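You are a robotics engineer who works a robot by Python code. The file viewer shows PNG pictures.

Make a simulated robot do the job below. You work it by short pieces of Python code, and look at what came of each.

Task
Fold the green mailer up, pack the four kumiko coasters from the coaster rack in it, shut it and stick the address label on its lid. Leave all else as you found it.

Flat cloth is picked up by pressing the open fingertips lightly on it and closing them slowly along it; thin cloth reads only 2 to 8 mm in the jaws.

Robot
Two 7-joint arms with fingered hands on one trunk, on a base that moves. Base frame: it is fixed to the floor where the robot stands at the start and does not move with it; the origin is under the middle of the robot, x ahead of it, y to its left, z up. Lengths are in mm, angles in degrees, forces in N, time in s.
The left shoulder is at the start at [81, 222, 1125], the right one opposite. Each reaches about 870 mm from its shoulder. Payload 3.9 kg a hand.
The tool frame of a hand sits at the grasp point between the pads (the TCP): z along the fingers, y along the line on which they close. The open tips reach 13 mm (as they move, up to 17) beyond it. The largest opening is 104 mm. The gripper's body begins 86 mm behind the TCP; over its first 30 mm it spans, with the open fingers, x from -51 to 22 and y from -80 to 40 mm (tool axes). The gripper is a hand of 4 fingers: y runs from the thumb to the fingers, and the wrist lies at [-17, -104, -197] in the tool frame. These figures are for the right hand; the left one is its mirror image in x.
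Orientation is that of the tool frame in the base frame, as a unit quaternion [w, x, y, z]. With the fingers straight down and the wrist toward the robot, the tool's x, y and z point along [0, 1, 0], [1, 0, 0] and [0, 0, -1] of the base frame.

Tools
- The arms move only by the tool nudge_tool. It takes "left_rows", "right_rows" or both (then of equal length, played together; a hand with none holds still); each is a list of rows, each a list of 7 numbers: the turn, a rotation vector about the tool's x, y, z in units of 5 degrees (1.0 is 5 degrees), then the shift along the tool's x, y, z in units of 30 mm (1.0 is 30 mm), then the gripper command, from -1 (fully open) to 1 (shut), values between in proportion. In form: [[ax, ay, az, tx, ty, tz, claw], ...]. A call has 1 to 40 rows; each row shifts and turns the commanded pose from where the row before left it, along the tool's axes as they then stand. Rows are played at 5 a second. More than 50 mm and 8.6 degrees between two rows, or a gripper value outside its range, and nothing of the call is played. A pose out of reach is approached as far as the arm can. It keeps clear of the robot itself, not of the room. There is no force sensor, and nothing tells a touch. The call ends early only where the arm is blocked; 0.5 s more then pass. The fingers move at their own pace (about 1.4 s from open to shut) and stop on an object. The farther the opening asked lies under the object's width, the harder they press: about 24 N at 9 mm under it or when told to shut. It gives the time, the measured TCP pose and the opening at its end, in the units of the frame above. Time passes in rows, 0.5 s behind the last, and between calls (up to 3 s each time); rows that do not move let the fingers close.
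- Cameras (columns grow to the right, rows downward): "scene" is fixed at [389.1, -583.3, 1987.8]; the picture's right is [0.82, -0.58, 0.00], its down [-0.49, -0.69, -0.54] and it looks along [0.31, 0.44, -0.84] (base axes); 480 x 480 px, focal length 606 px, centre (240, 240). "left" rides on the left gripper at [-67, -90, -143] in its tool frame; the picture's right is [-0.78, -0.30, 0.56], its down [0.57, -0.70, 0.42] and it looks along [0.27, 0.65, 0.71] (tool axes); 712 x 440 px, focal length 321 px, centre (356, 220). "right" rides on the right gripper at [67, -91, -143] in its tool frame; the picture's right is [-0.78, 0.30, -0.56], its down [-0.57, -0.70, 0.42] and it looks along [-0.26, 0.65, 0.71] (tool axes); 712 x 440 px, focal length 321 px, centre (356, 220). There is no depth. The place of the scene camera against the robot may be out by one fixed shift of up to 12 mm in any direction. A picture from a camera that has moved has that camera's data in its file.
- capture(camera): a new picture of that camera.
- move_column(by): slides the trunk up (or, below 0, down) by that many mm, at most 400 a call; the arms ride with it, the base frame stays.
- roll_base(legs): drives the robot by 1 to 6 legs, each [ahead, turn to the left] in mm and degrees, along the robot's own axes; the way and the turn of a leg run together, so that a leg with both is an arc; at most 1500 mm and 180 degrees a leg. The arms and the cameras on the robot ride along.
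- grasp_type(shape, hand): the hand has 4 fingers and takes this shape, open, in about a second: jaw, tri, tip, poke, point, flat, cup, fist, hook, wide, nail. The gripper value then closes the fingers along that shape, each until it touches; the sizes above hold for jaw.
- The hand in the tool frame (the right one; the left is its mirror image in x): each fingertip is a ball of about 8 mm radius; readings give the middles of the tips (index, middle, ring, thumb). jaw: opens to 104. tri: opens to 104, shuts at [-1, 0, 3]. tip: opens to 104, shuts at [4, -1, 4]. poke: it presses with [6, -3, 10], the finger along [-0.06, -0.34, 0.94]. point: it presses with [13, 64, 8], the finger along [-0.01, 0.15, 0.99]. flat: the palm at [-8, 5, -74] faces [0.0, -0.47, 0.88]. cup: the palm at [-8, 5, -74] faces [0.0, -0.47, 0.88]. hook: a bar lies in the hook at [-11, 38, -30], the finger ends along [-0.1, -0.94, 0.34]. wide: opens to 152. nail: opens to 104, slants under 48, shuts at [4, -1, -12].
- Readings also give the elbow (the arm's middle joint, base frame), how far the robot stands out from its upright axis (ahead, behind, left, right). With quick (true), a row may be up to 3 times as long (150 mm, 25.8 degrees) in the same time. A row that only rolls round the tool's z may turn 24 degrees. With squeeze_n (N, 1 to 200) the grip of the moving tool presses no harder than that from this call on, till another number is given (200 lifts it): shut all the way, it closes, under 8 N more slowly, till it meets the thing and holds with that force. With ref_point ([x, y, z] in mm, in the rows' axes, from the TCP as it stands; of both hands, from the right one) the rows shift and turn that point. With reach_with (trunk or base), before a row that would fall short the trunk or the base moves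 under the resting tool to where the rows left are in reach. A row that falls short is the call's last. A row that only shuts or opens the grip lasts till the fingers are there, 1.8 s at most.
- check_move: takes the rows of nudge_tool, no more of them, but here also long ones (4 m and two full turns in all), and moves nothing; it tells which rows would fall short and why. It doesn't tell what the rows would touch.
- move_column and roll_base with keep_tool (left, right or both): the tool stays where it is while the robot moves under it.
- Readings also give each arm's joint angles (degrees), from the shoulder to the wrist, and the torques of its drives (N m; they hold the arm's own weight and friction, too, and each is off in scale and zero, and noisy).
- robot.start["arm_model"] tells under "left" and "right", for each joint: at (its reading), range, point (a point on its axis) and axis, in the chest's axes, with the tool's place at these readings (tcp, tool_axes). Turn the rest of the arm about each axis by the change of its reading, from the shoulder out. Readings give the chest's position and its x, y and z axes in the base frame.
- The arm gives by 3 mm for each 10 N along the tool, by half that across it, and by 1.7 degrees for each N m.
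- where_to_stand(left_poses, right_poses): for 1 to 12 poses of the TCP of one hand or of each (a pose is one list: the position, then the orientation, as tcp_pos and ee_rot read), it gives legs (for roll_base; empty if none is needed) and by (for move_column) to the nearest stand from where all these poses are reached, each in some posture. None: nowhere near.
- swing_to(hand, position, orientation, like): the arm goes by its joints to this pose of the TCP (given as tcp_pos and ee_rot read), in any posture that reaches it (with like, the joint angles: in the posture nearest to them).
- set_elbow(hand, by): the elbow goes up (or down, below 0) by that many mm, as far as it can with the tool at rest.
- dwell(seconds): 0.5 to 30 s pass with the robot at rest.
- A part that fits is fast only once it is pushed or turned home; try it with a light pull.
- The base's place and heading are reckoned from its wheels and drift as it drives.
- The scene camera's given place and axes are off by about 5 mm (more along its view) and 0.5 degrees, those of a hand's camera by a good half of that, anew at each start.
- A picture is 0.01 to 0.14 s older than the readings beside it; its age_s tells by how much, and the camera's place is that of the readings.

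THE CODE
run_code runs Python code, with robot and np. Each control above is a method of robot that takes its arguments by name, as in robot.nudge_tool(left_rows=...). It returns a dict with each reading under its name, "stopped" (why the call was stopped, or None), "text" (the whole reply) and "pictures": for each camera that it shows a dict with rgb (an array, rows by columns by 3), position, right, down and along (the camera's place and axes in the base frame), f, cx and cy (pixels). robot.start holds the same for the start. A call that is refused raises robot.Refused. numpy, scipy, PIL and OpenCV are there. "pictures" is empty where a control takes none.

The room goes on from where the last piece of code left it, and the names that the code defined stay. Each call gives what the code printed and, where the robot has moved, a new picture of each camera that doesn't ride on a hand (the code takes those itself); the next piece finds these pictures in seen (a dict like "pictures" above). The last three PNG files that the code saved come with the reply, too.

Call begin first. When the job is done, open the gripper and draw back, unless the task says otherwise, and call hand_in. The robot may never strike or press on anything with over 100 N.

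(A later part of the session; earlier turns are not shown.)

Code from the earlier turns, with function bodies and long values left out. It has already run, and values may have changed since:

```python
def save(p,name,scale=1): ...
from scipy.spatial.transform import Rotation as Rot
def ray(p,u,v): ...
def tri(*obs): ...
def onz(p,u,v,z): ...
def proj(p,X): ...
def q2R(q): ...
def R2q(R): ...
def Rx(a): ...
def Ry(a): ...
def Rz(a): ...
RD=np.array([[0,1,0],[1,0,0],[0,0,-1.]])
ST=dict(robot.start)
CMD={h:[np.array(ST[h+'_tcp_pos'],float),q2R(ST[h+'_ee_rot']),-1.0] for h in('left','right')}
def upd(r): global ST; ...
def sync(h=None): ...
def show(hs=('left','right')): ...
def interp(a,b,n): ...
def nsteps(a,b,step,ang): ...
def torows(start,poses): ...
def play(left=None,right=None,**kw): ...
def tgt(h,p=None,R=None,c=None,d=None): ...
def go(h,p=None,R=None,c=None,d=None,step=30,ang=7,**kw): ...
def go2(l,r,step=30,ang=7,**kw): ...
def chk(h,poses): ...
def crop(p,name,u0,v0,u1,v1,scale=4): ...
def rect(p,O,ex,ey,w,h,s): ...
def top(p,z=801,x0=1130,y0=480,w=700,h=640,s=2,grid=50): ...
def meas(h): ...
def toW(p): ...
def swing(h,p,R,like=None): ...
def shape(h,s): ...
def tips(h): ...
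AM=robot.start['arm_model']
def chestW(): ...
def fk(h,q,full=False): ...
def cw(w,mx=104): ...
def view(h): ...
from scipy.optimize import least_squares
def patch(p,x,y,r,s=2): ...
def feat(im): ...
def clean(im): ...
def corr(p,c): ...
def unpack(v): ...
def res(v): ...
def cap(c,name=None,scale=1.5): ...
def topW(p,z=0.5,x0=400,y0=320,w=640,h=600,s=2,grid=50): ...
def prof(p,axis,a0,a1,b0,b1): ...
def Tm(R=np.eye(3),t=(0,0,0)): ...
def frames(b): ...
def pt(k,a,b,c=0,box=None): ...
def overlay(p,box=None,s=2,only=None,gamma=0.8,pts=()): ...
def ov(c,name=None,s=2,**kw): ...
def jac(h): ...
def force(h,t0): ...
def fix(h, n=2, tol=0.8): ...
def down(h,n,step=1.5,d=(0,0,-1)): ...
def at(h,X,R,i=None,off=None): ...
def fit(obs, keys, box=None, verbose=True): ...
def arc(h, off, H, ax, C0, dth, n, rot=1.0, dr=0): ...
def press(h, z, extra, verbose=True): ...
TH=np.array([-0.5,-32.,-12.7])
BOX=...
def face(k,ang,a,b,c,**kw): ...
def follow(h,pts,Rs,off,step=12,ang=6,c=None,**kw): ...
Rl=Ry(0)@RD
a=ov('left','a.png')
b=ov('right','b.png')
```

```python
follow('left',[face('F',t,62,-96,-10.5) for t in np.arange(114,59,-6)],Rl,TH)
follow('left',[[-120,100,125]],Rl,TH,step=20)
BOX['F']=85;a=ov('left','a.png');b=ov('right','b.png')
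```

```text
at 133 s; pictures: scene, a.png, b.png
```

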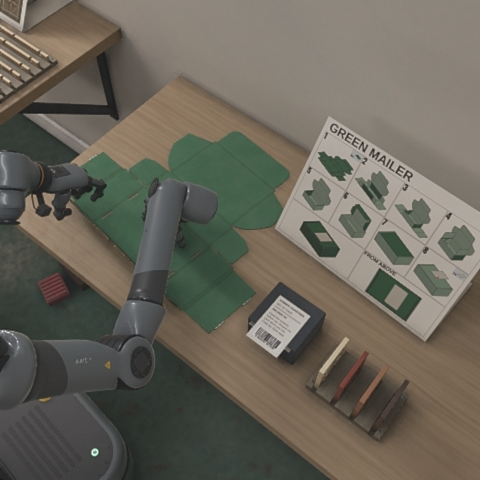

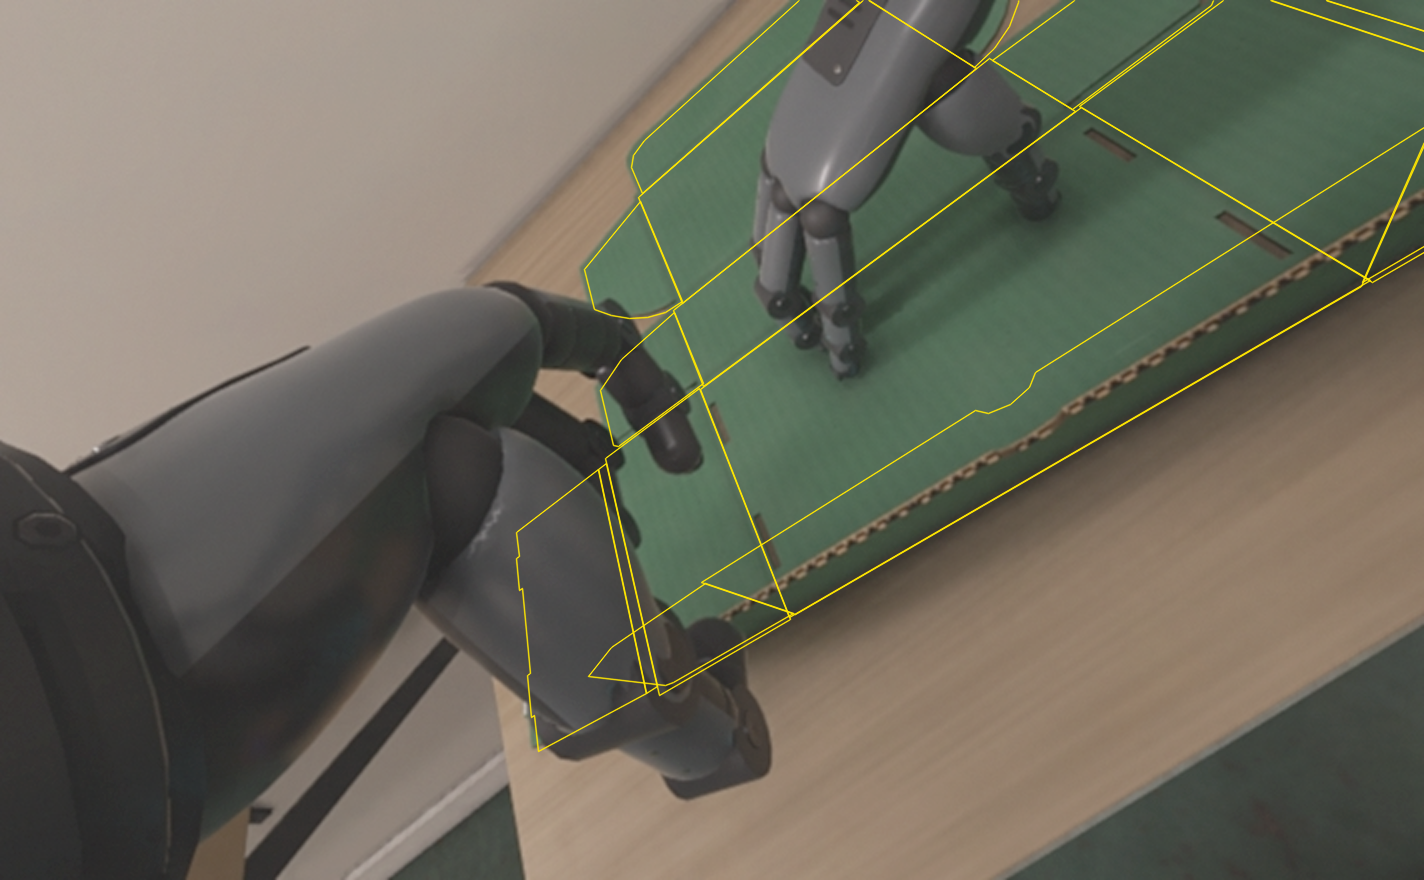

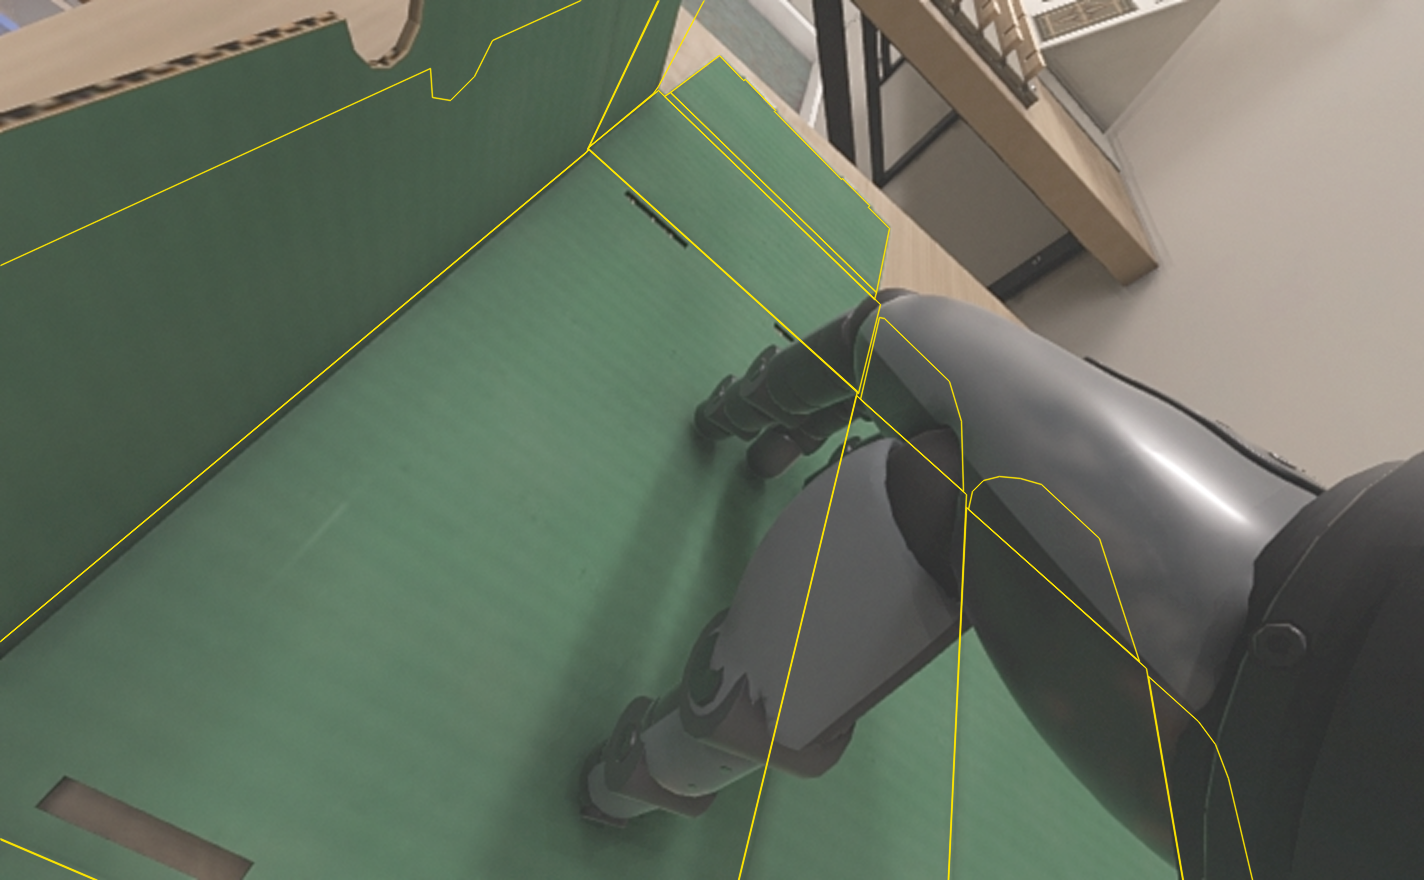

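```python
BOX=fit([(a,1068/2,410/2,'F',76.5,10),(b,340/2,14/2,'F',76.5,10),(b,382/2,64/2,'F',66.5,0)],['F'])
upd(robot.dwell(seconds=10));b2=cap('right')
crop(b,'a.png',100,0,260,60,6);crop(b2,'b.png',100,0,260,60,6)
```

```text
{'F': 72.8} res [ 1.5  1.9  2.2 -0.6  1.4 -3.1]
at 143 s; pictures: scene, a.png, b.png
```

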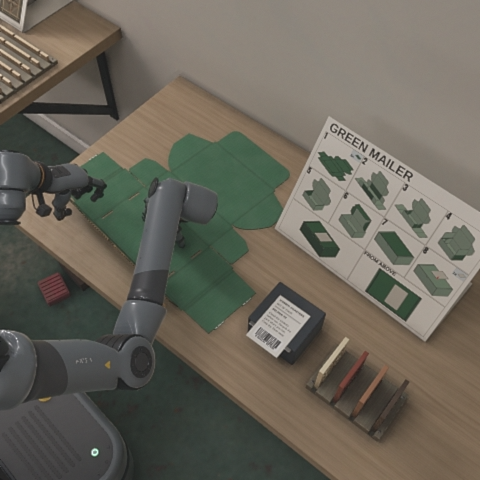

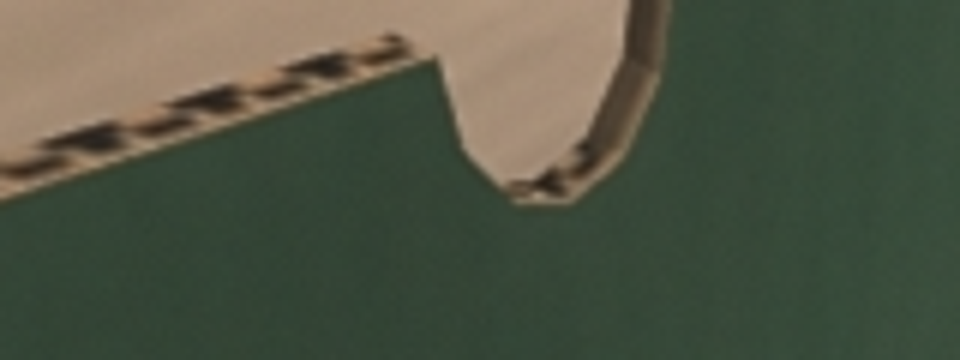

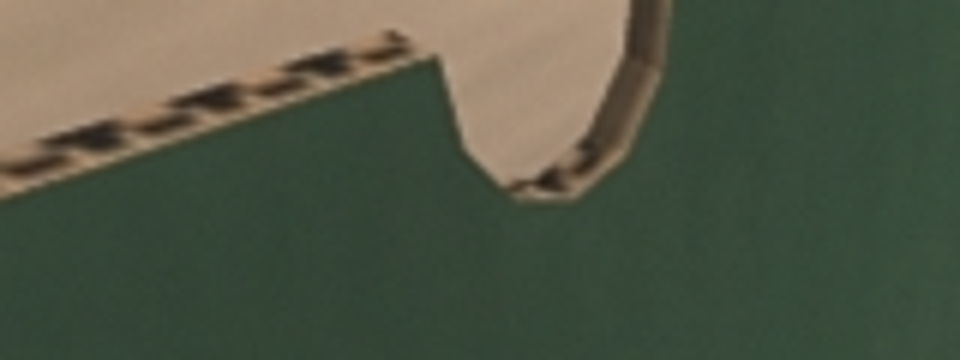

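```python
follow('left',[[-115,100,60]],Rl,TH,step=20)
follow('left',[face('F',t,62,-96,-10.5) for t in list(np.arange(66,139,6))+[140]],Rl,TH)
print(tips('left')[3],CMD['left'][0]+Rl@TH)
BOX['F']=138;b=ov('right','a.png')
follow('left',[face('F',t,62,-96,-10.5) for t in np.arange(132,70,-6)],Rl,TH)
follow('left',[[-110,100,125]],Rl,TH,step=20)
BOX['F']=88;b=ov('right','b.png')
```

```text
[-24.6 100.8  53.5] [-23.   99.5  47.4]
at 152 s; pictures: scene, a.png, b.png
```

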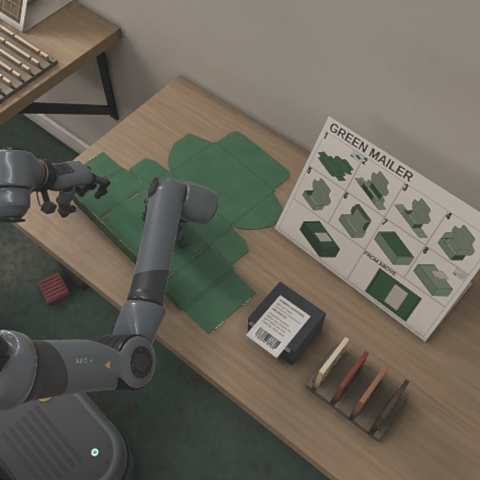

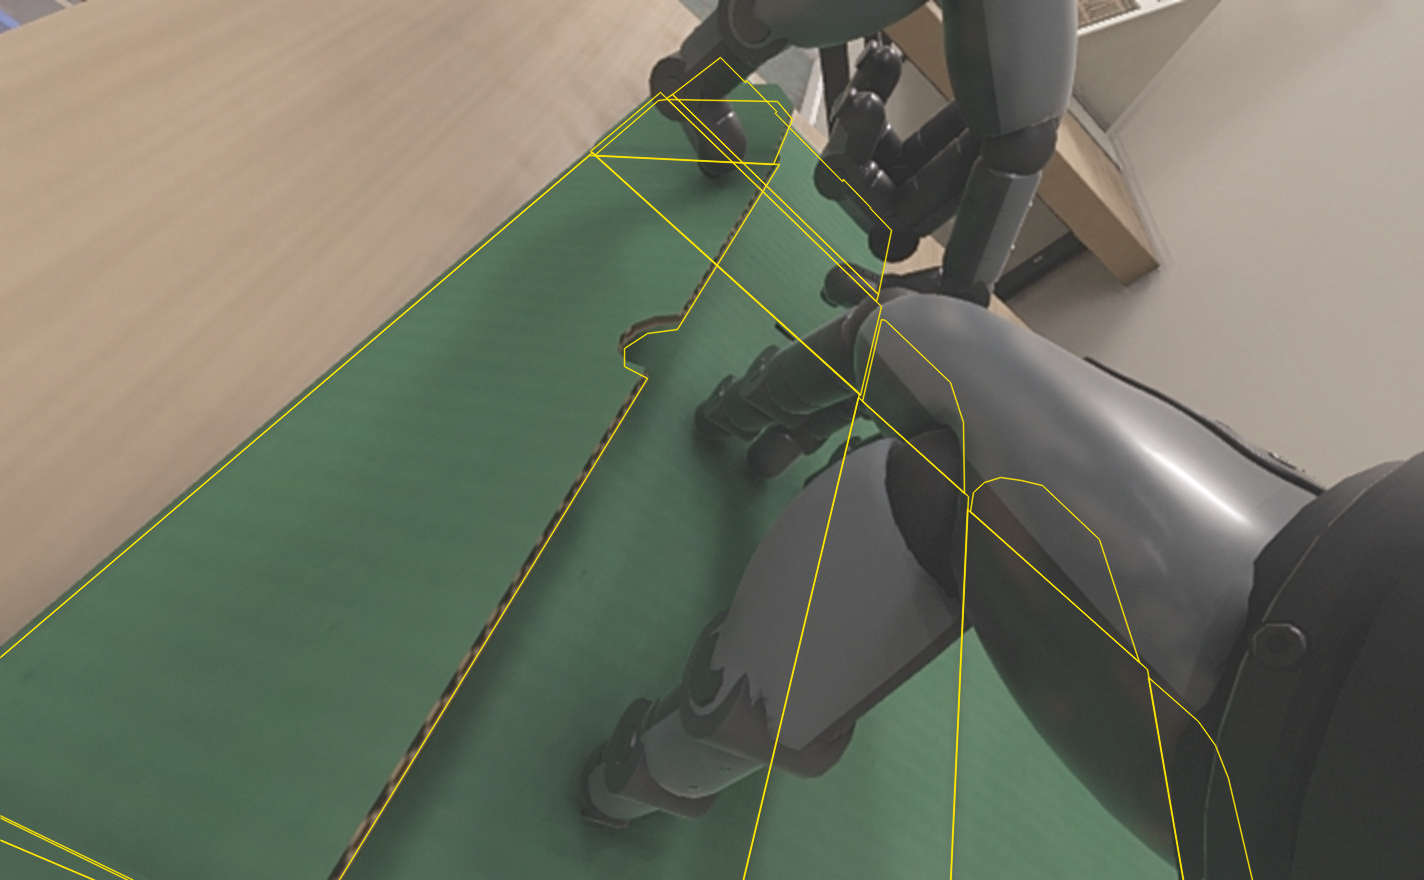

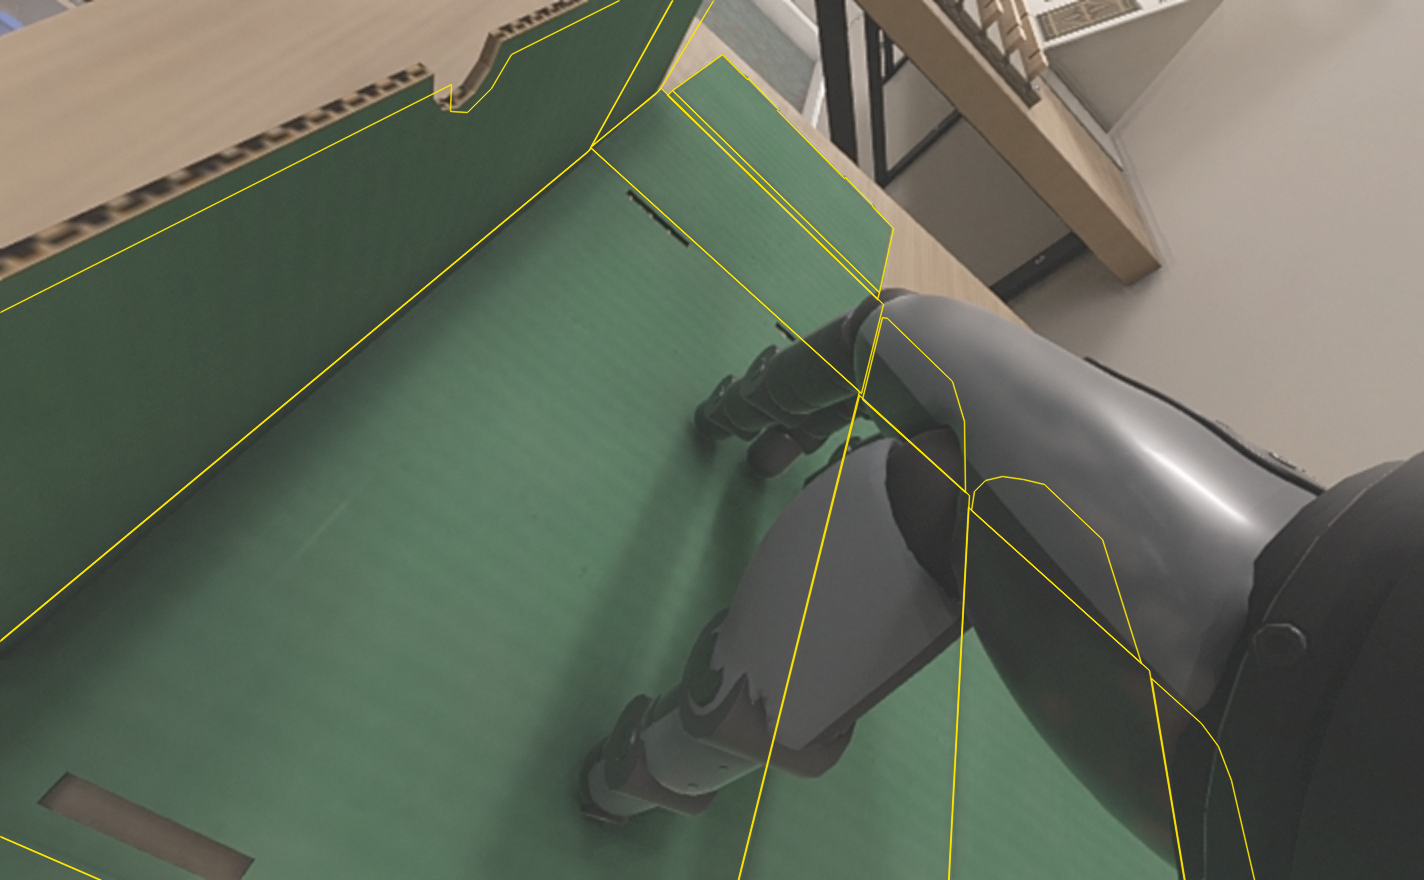

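```python
BOX=fit([(b,425/2,69/2,'F',76.5,10),(b,500/2,33/2,'F',76.5,-10)],['F'])
follow('left',[[-105,100,62]],Rl,TH,step=20)
follow('left',[face('F',t,62,-96,-10.5) for t in list(np.arange(72,145,6))+[146]],Rl,TH)
print(tips('left')[3],CMD['left'][0]+Rl@TH)
BOX['F']=143;b=ov('right','a.png')
follow('left',[face('F',t,62,-96,-10.5) for t in np.arange(138,75,-6)],Rl,TH)
follow('left',[[-105,100,125]],Rl,TH,step=20)
BOX['F']=88;b=ov('right','b.png')
```

```text
{'F': 84.7} res [ 2.2 -0.9 -4.   2.9]
[-26.1  99.3  48.4] [-18.2  99.4  42.9]
at 160 s; pictures: scene, a.png, b.png
```

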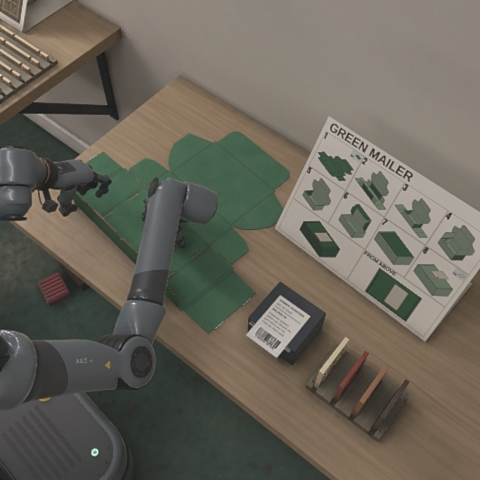

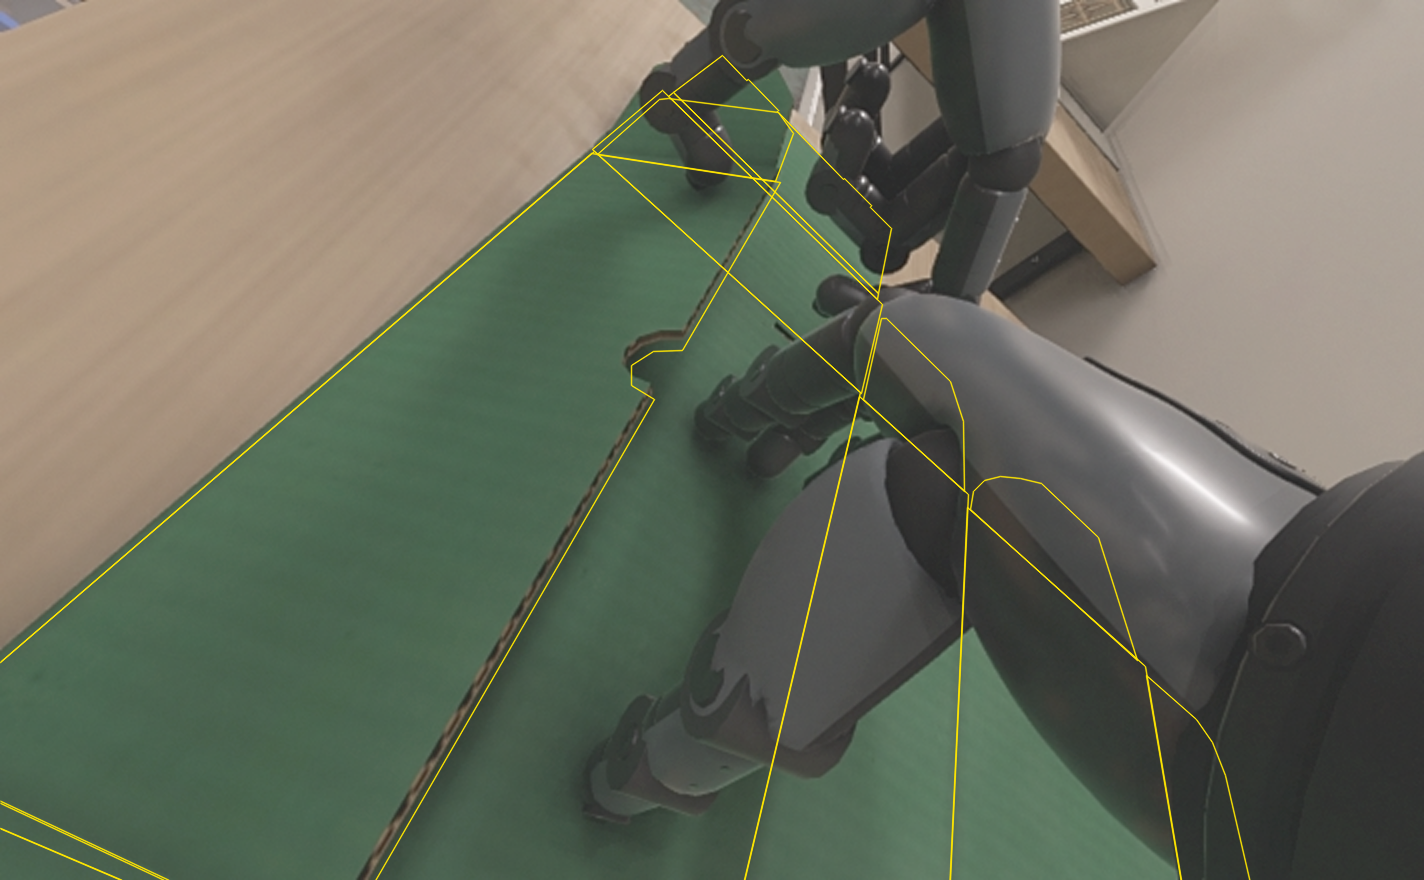

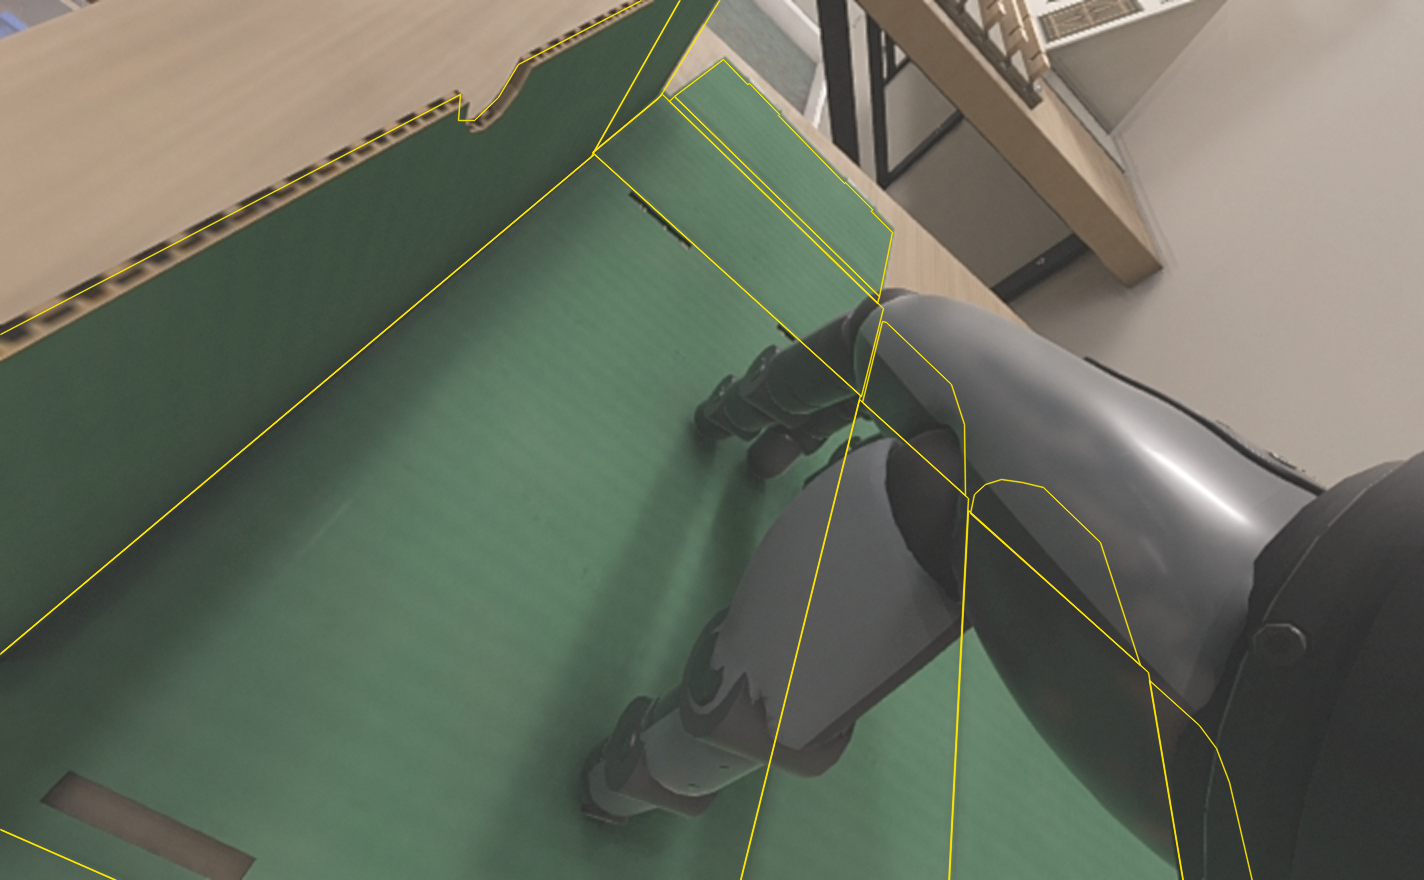

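```python
BOX['F']=89
go('right',d=[0,0,25],step=10);sync()
go2(tgt('left',[-20,230,200]),tgt('right',[35,-120,200]))
def ik(h,p,R,dx=0,dz=0,seeds=6,q0=None):
    cp,cR=chestW();cp=cp+[dx,0,dz];pc=cR.T@(np.array(p,float)-cp);Rc=cR.T@R;rg=np.array(AM[h]['range']);best=None
    rs=np.random.RandomState(0)
    def f(q):
        P,Q=fk(h,q);m=np.minimum(q-rg[:,0],rg[:,1]-q)
        return np.concatenate([P-pc,np.degrees(Rot.from_matrix(Q@Rc.T).as_rotvec())*3,np.maximum(0,25-m)*0.02,(q-qs)*0.002])
    for i in range(seeds):
        qs=np.array(ST[h+'_joint angles'] if q0 is None else q0,float);q=np.clip(qs+(rs.randn(7)*35 if i else 0),rg[:,0]+1,rg[:,1]-1)
        s=least_squares(f,q,bounds=(rg[:,0],rg[:,1]),max_nfev=60)
        if best is None or s.cost<best.cost: best=s
        if best.cost<0.02: break
    q=best.x;return round(float(np.linalg.norm(best.fun[:6])),1),q,round(float(np.minimum(q-rg[:,0],rg[:,1]-q).min()),1)
for dx,dz in[(100,-100),(140,-50),(140,-120),(170,-50)]:
    print(dx,dz)
    print(ik('left',[365,45,3],Ry(12)@RD,dx,dz,2));print(ik('right',[255,-20,13],Rz(70)@RD,dx,dz,2));print(ik('right',[40,-20,13],Rz(90)@RD,dx,dz,2));print(ik('left',[60,45,280],Ry(-30)@RD,dx,dz,2))
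```

```text
100 -100
(16.8, array([ 83.3,   7.2, -95.2,  20.9,  89.8, -48.7,  36.9]), 18.9)
(0.0, array([ 54.4,  17.2, -31.8,  63.2,  64.3, -71.5, -37.4]), 40.2)
(0.0, array([ 23.9,  24.5, -29.7, 115.2,  61.3, -88.8, -35.1]), 26.2)
(0.0, array([  27.3,   -5.9,  -36.8,  134.2,  -33.9, -103.2,   24.7]), 9.8)
140 -50
(0.0, array([ 75.1,   7. , -78.1,  24.4,  69.4, -52.7,  39.2]), 22.4)
(0.0, array([ 43.8,  17.6, -32.3,  73.1,  59. , -69.7, -35.5]), 40.6)
(0.0, array([ 15.1,  25.9, -34. , 119. ,  55.9, -83.7, -37.1]), 25.0)
(0.0, array([ 11. ,  -4.1, -47.9, 139.9, -43.3, -95.9,  26.6]), 4.1)
140 -120
(0.0, array([ 70.3,  12.9, -52.3,  41.3,  45.6, -68.2,  40.1]), 35.9)
(0.0, array([ 47.1,  20.3, -30.1,  79.9,  60.7, -76.5, -29.8]), 38.5)
(0.0, array([ 20.5,  26.9, -30.2, 125.1,  61.1, -90.6, -29.6]), 18.9)
(0.0, array([  28.1,  -11.8,  -40.3,  137.9,  -41.1, -109.2,   19.5]), 5.8)
170 -50
(0.0, array([ 59.9,  13.5, -51.6,  48.9,  37.4, -65.9,  44.4]), 36.5)
(0.0, array([ 37.5,  17.7, -30.5,  82.6,  54.6, -72.7, -32.6]), 40.7)
(0.0, array([  8.7,  22.9, -33.2, 124.2,  50.9, -87.2, -37.7]), 19.8)
(0.0, array([  6.1,  -5.7, -53.9, 143. , -49.6, -96.3,  24.8]), 1.0)
at 164 s; pictures: scene
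```

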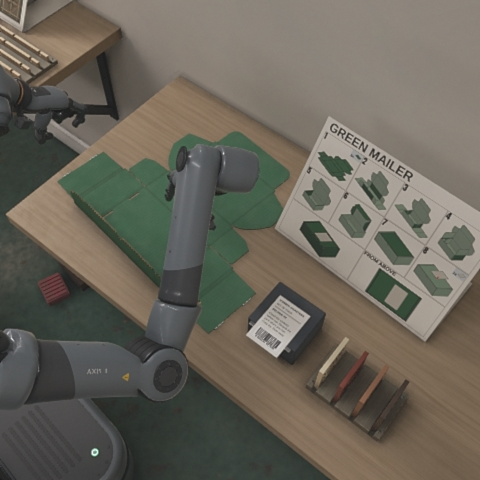

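```python
r=upd(robot.roll_base(legs=[[100,0]]));sync();print(r['stopped'],r['robot x, y, heading'])
go2(tgt('left',[60,230,200],RD),tgt('right',[120,-40,170],Rz(80)@RD))
r=upd(robot.move_column(by=-70));sync()
go('left',p=[60,230,200]);show()
a=ov('left','a.png');b=ov('right','b.png')
```

```text
None [246.2, 77.8, 10.2]
left p [ 64.  231.  197.8] err [ 4.   1.  -2.2] rerr [0. 0. 0.] w 45.5 q [  17.5   33.6   -7.1  138.6   27.5 -109.8   34.4]
right p [117.3 -42.7 101.4] err [ 0.9 -1.3 -1.4] rerr [0.  0.2 0. ] w 94.2 q [ 34.4  24.4 -23.4 106.3  63.  -90.5 -29.4]
t 170.2 stopped None
at 170 s; pictures: scene, a.png, b.png
```

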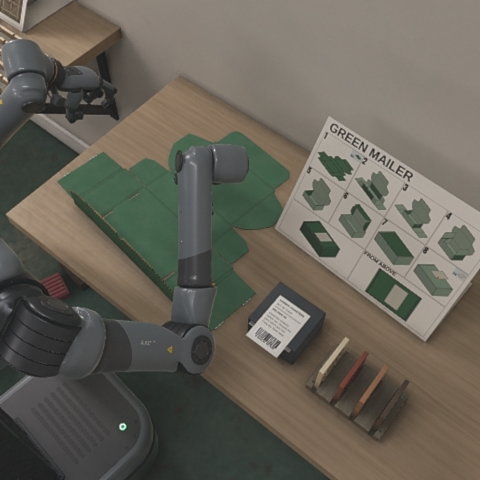

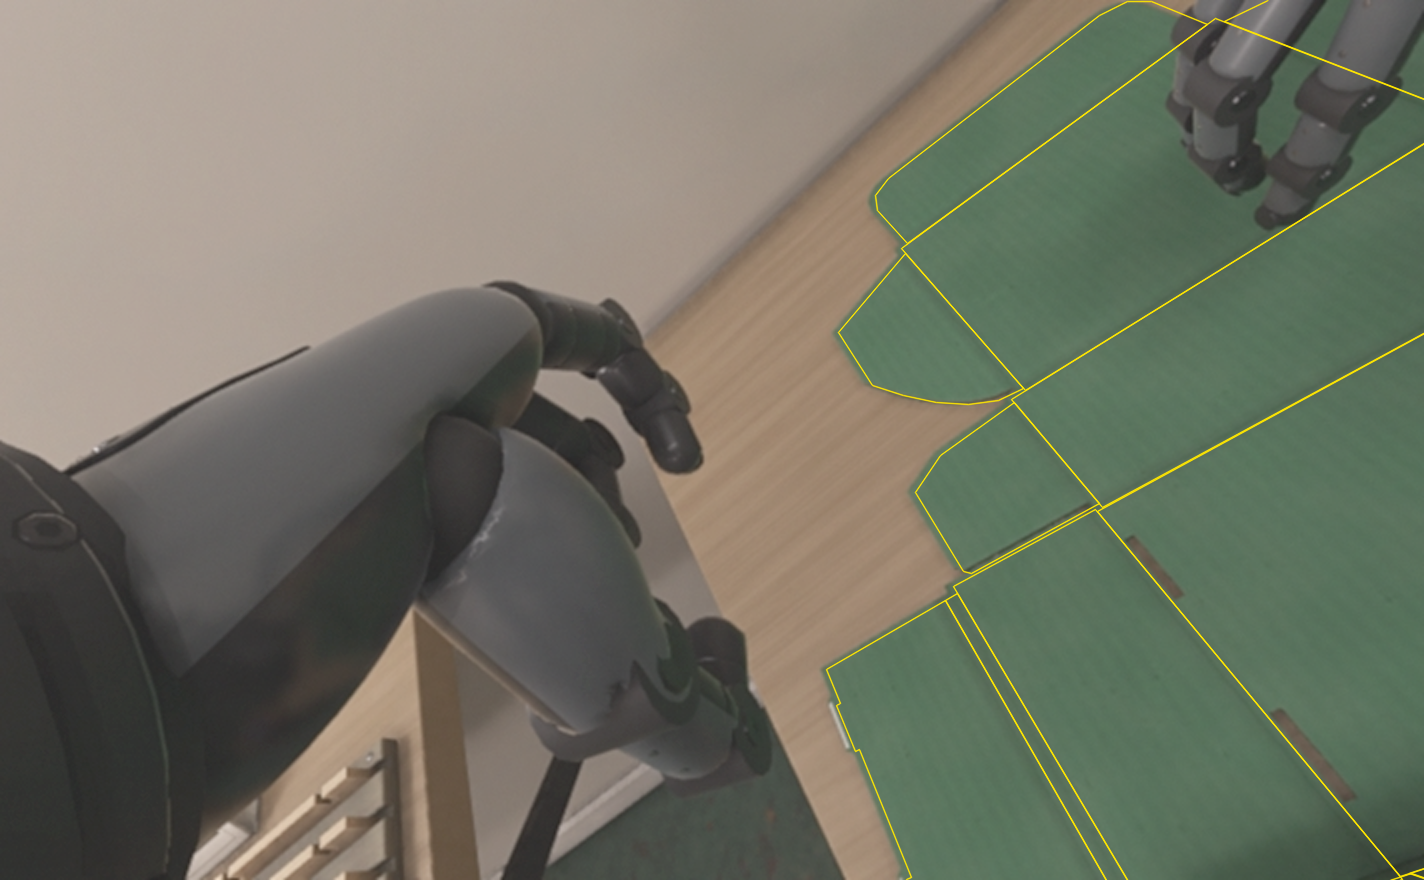

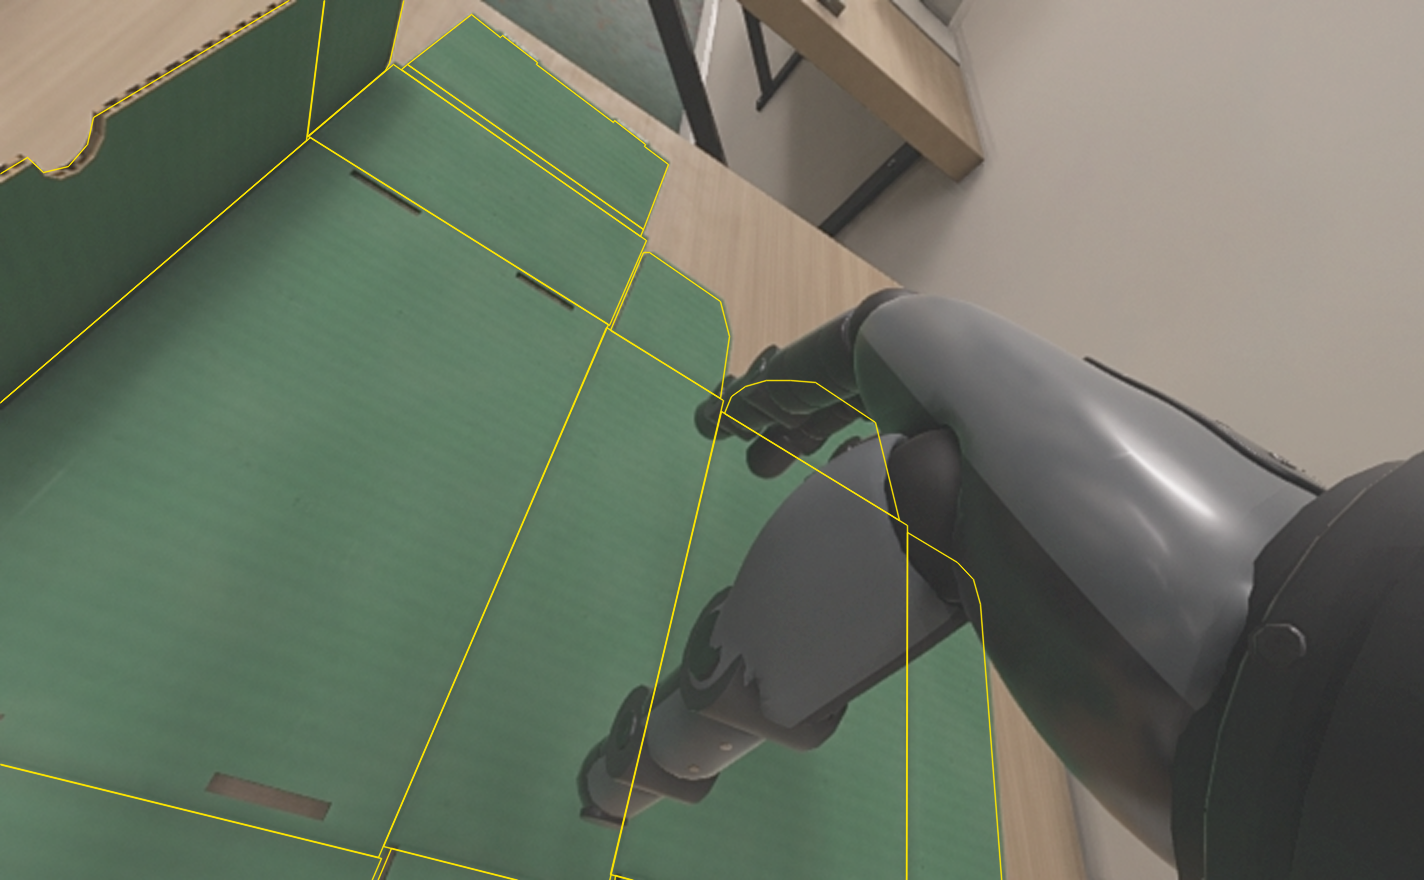

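```python
sync();go('right',p=[140,10,35],R=Rz(88)@RD@Rx(1));fix('right')
press('right',13.5,7)
go('right',d=[-45,0,0],R=Rz(2)@CMD['right'][1],step=6)
show(['right'])
BOX.update(x=-35.5,y=-2,yaw=0)
a=ov('left','a.png');b=ov('right','b.png')
```

```text
right press meas [139.4   8.7  14.9] F [-0.4 -0.6 11.1] tipz [11.2 11.9 14.8 11.7]
right p [98.3 11.3 14.9] err [4.7 2.4 8.4] rerr [ 1.5 -0.9 -0.5] w 94.4 q [ 31.9  19.8 -32.9  98.3  60.7 -81.6 -40.3]
t 176.0 stopped None
at 176 s; pictures: scene, a.png, b.png
```

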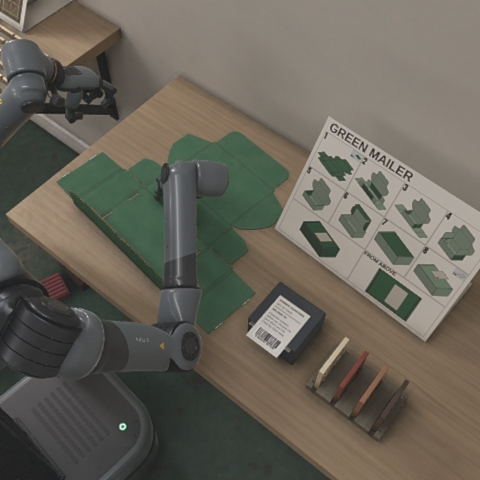

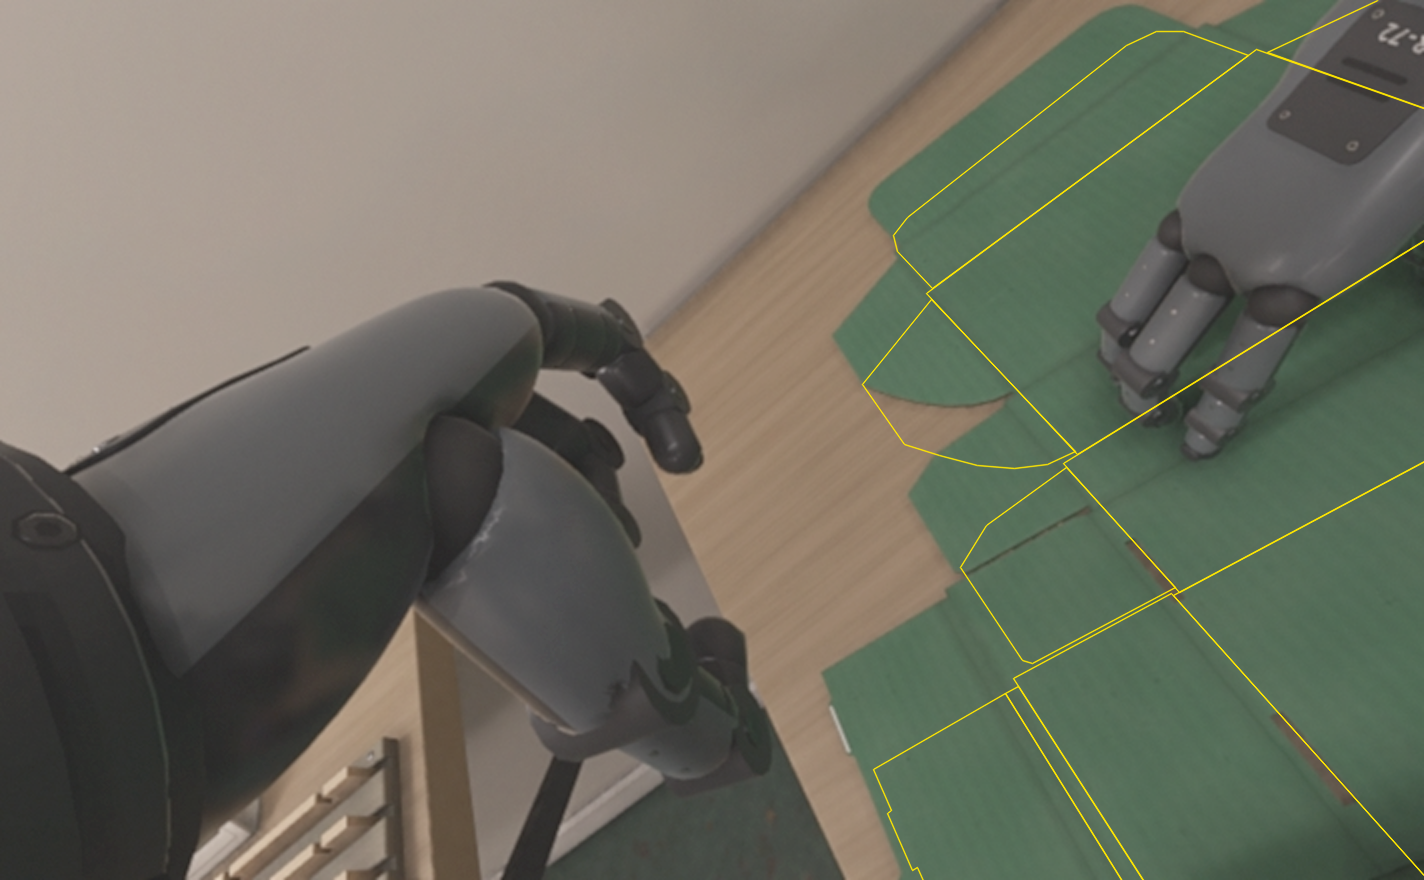

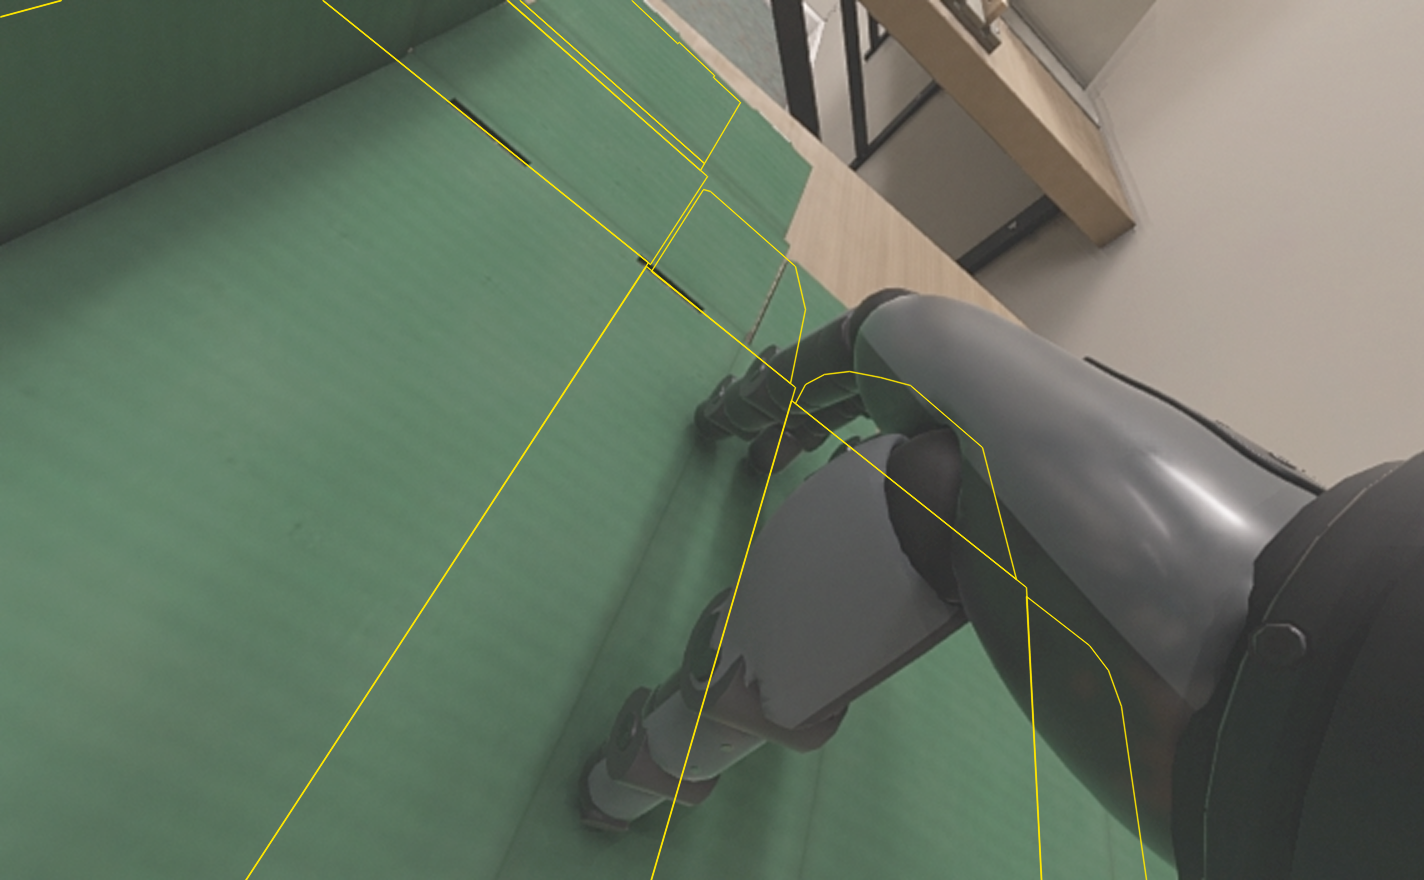

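```python
BOX.update(x=8.8,y=3,yaw=-2.1)
go('right',d=[0,0,30],step=12);sync('right')
shape('right','tip');go('right');print(ST['right_fingertips'])
def level(h,R,i=0,j=3,dz=0):
    # turn about the level axis across the line of tips i,j so that both are equally high
    T=np.array(ST[h+'_fingertips']);v=R@(T[i]-T[j]);ax=np.cross(v,[0,0,1.]);ax/=np.linalg.norm(ax)
    a=np.arcsin(dz/np.linalg.norm(v))-np.arcsin(v[2]/np.linalg.norm(v))
    return Rot.from_rotvec(ax*a).as_matrix()@R
Rr=level('right',Ry(22)@Rz(84)@RD,dz=-0.5)
mid=(np.array(ST['right_fingertips'][0])+np.array(ST['right_fingertips'][3]))/2
go('right',p=np.array([140,10,30])-Rr@mid,R=Rr);fix('right');print(tips('right'))
press('right',(np.array([0,0,9.5])-Rr@mid)[2],6)
go('right',d=[-45,0,0],R=Rz(2)@CMD['right'][1],step=6)
show(['right']);print(tips('right'))
a=ov('left','a.png');b=ov('right','b.png')
```

```text
[[12.2, 58.2, 2.8], [-11.2, -3.4, -46.0], [-30.4, -7.0, -52.9], [-0.3, -60.0, 0.9]]
[[139.7  71.3  28.4]
 [173.8   7.4  66.9]
 [193.7   1.9  66.3]
 [140.7 -47.6  29.5]]
right press meas [146.   11.2   8.6] F [-0.1 -1.3  8.7] tipz [ 8.7 47.2 46.6 10.8]
right p [102.2  14.1   8.5] err [0.7 2.  5.5] rerr [ 0.8 -0.5 -0.4] w 97.9 q [ 43.6  16.2 -32.1  76.3  76.4 -89.7 -35.1]
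t 184.9 stopped None
[[ 93.6  71.8   8.6]
 [129.2   9.6  47.2]
 [149.3   4.6  46.7]
 [ 98.1 -51.4  11.5]]
at 185 s; pictures: scene, a.png, b.png
```

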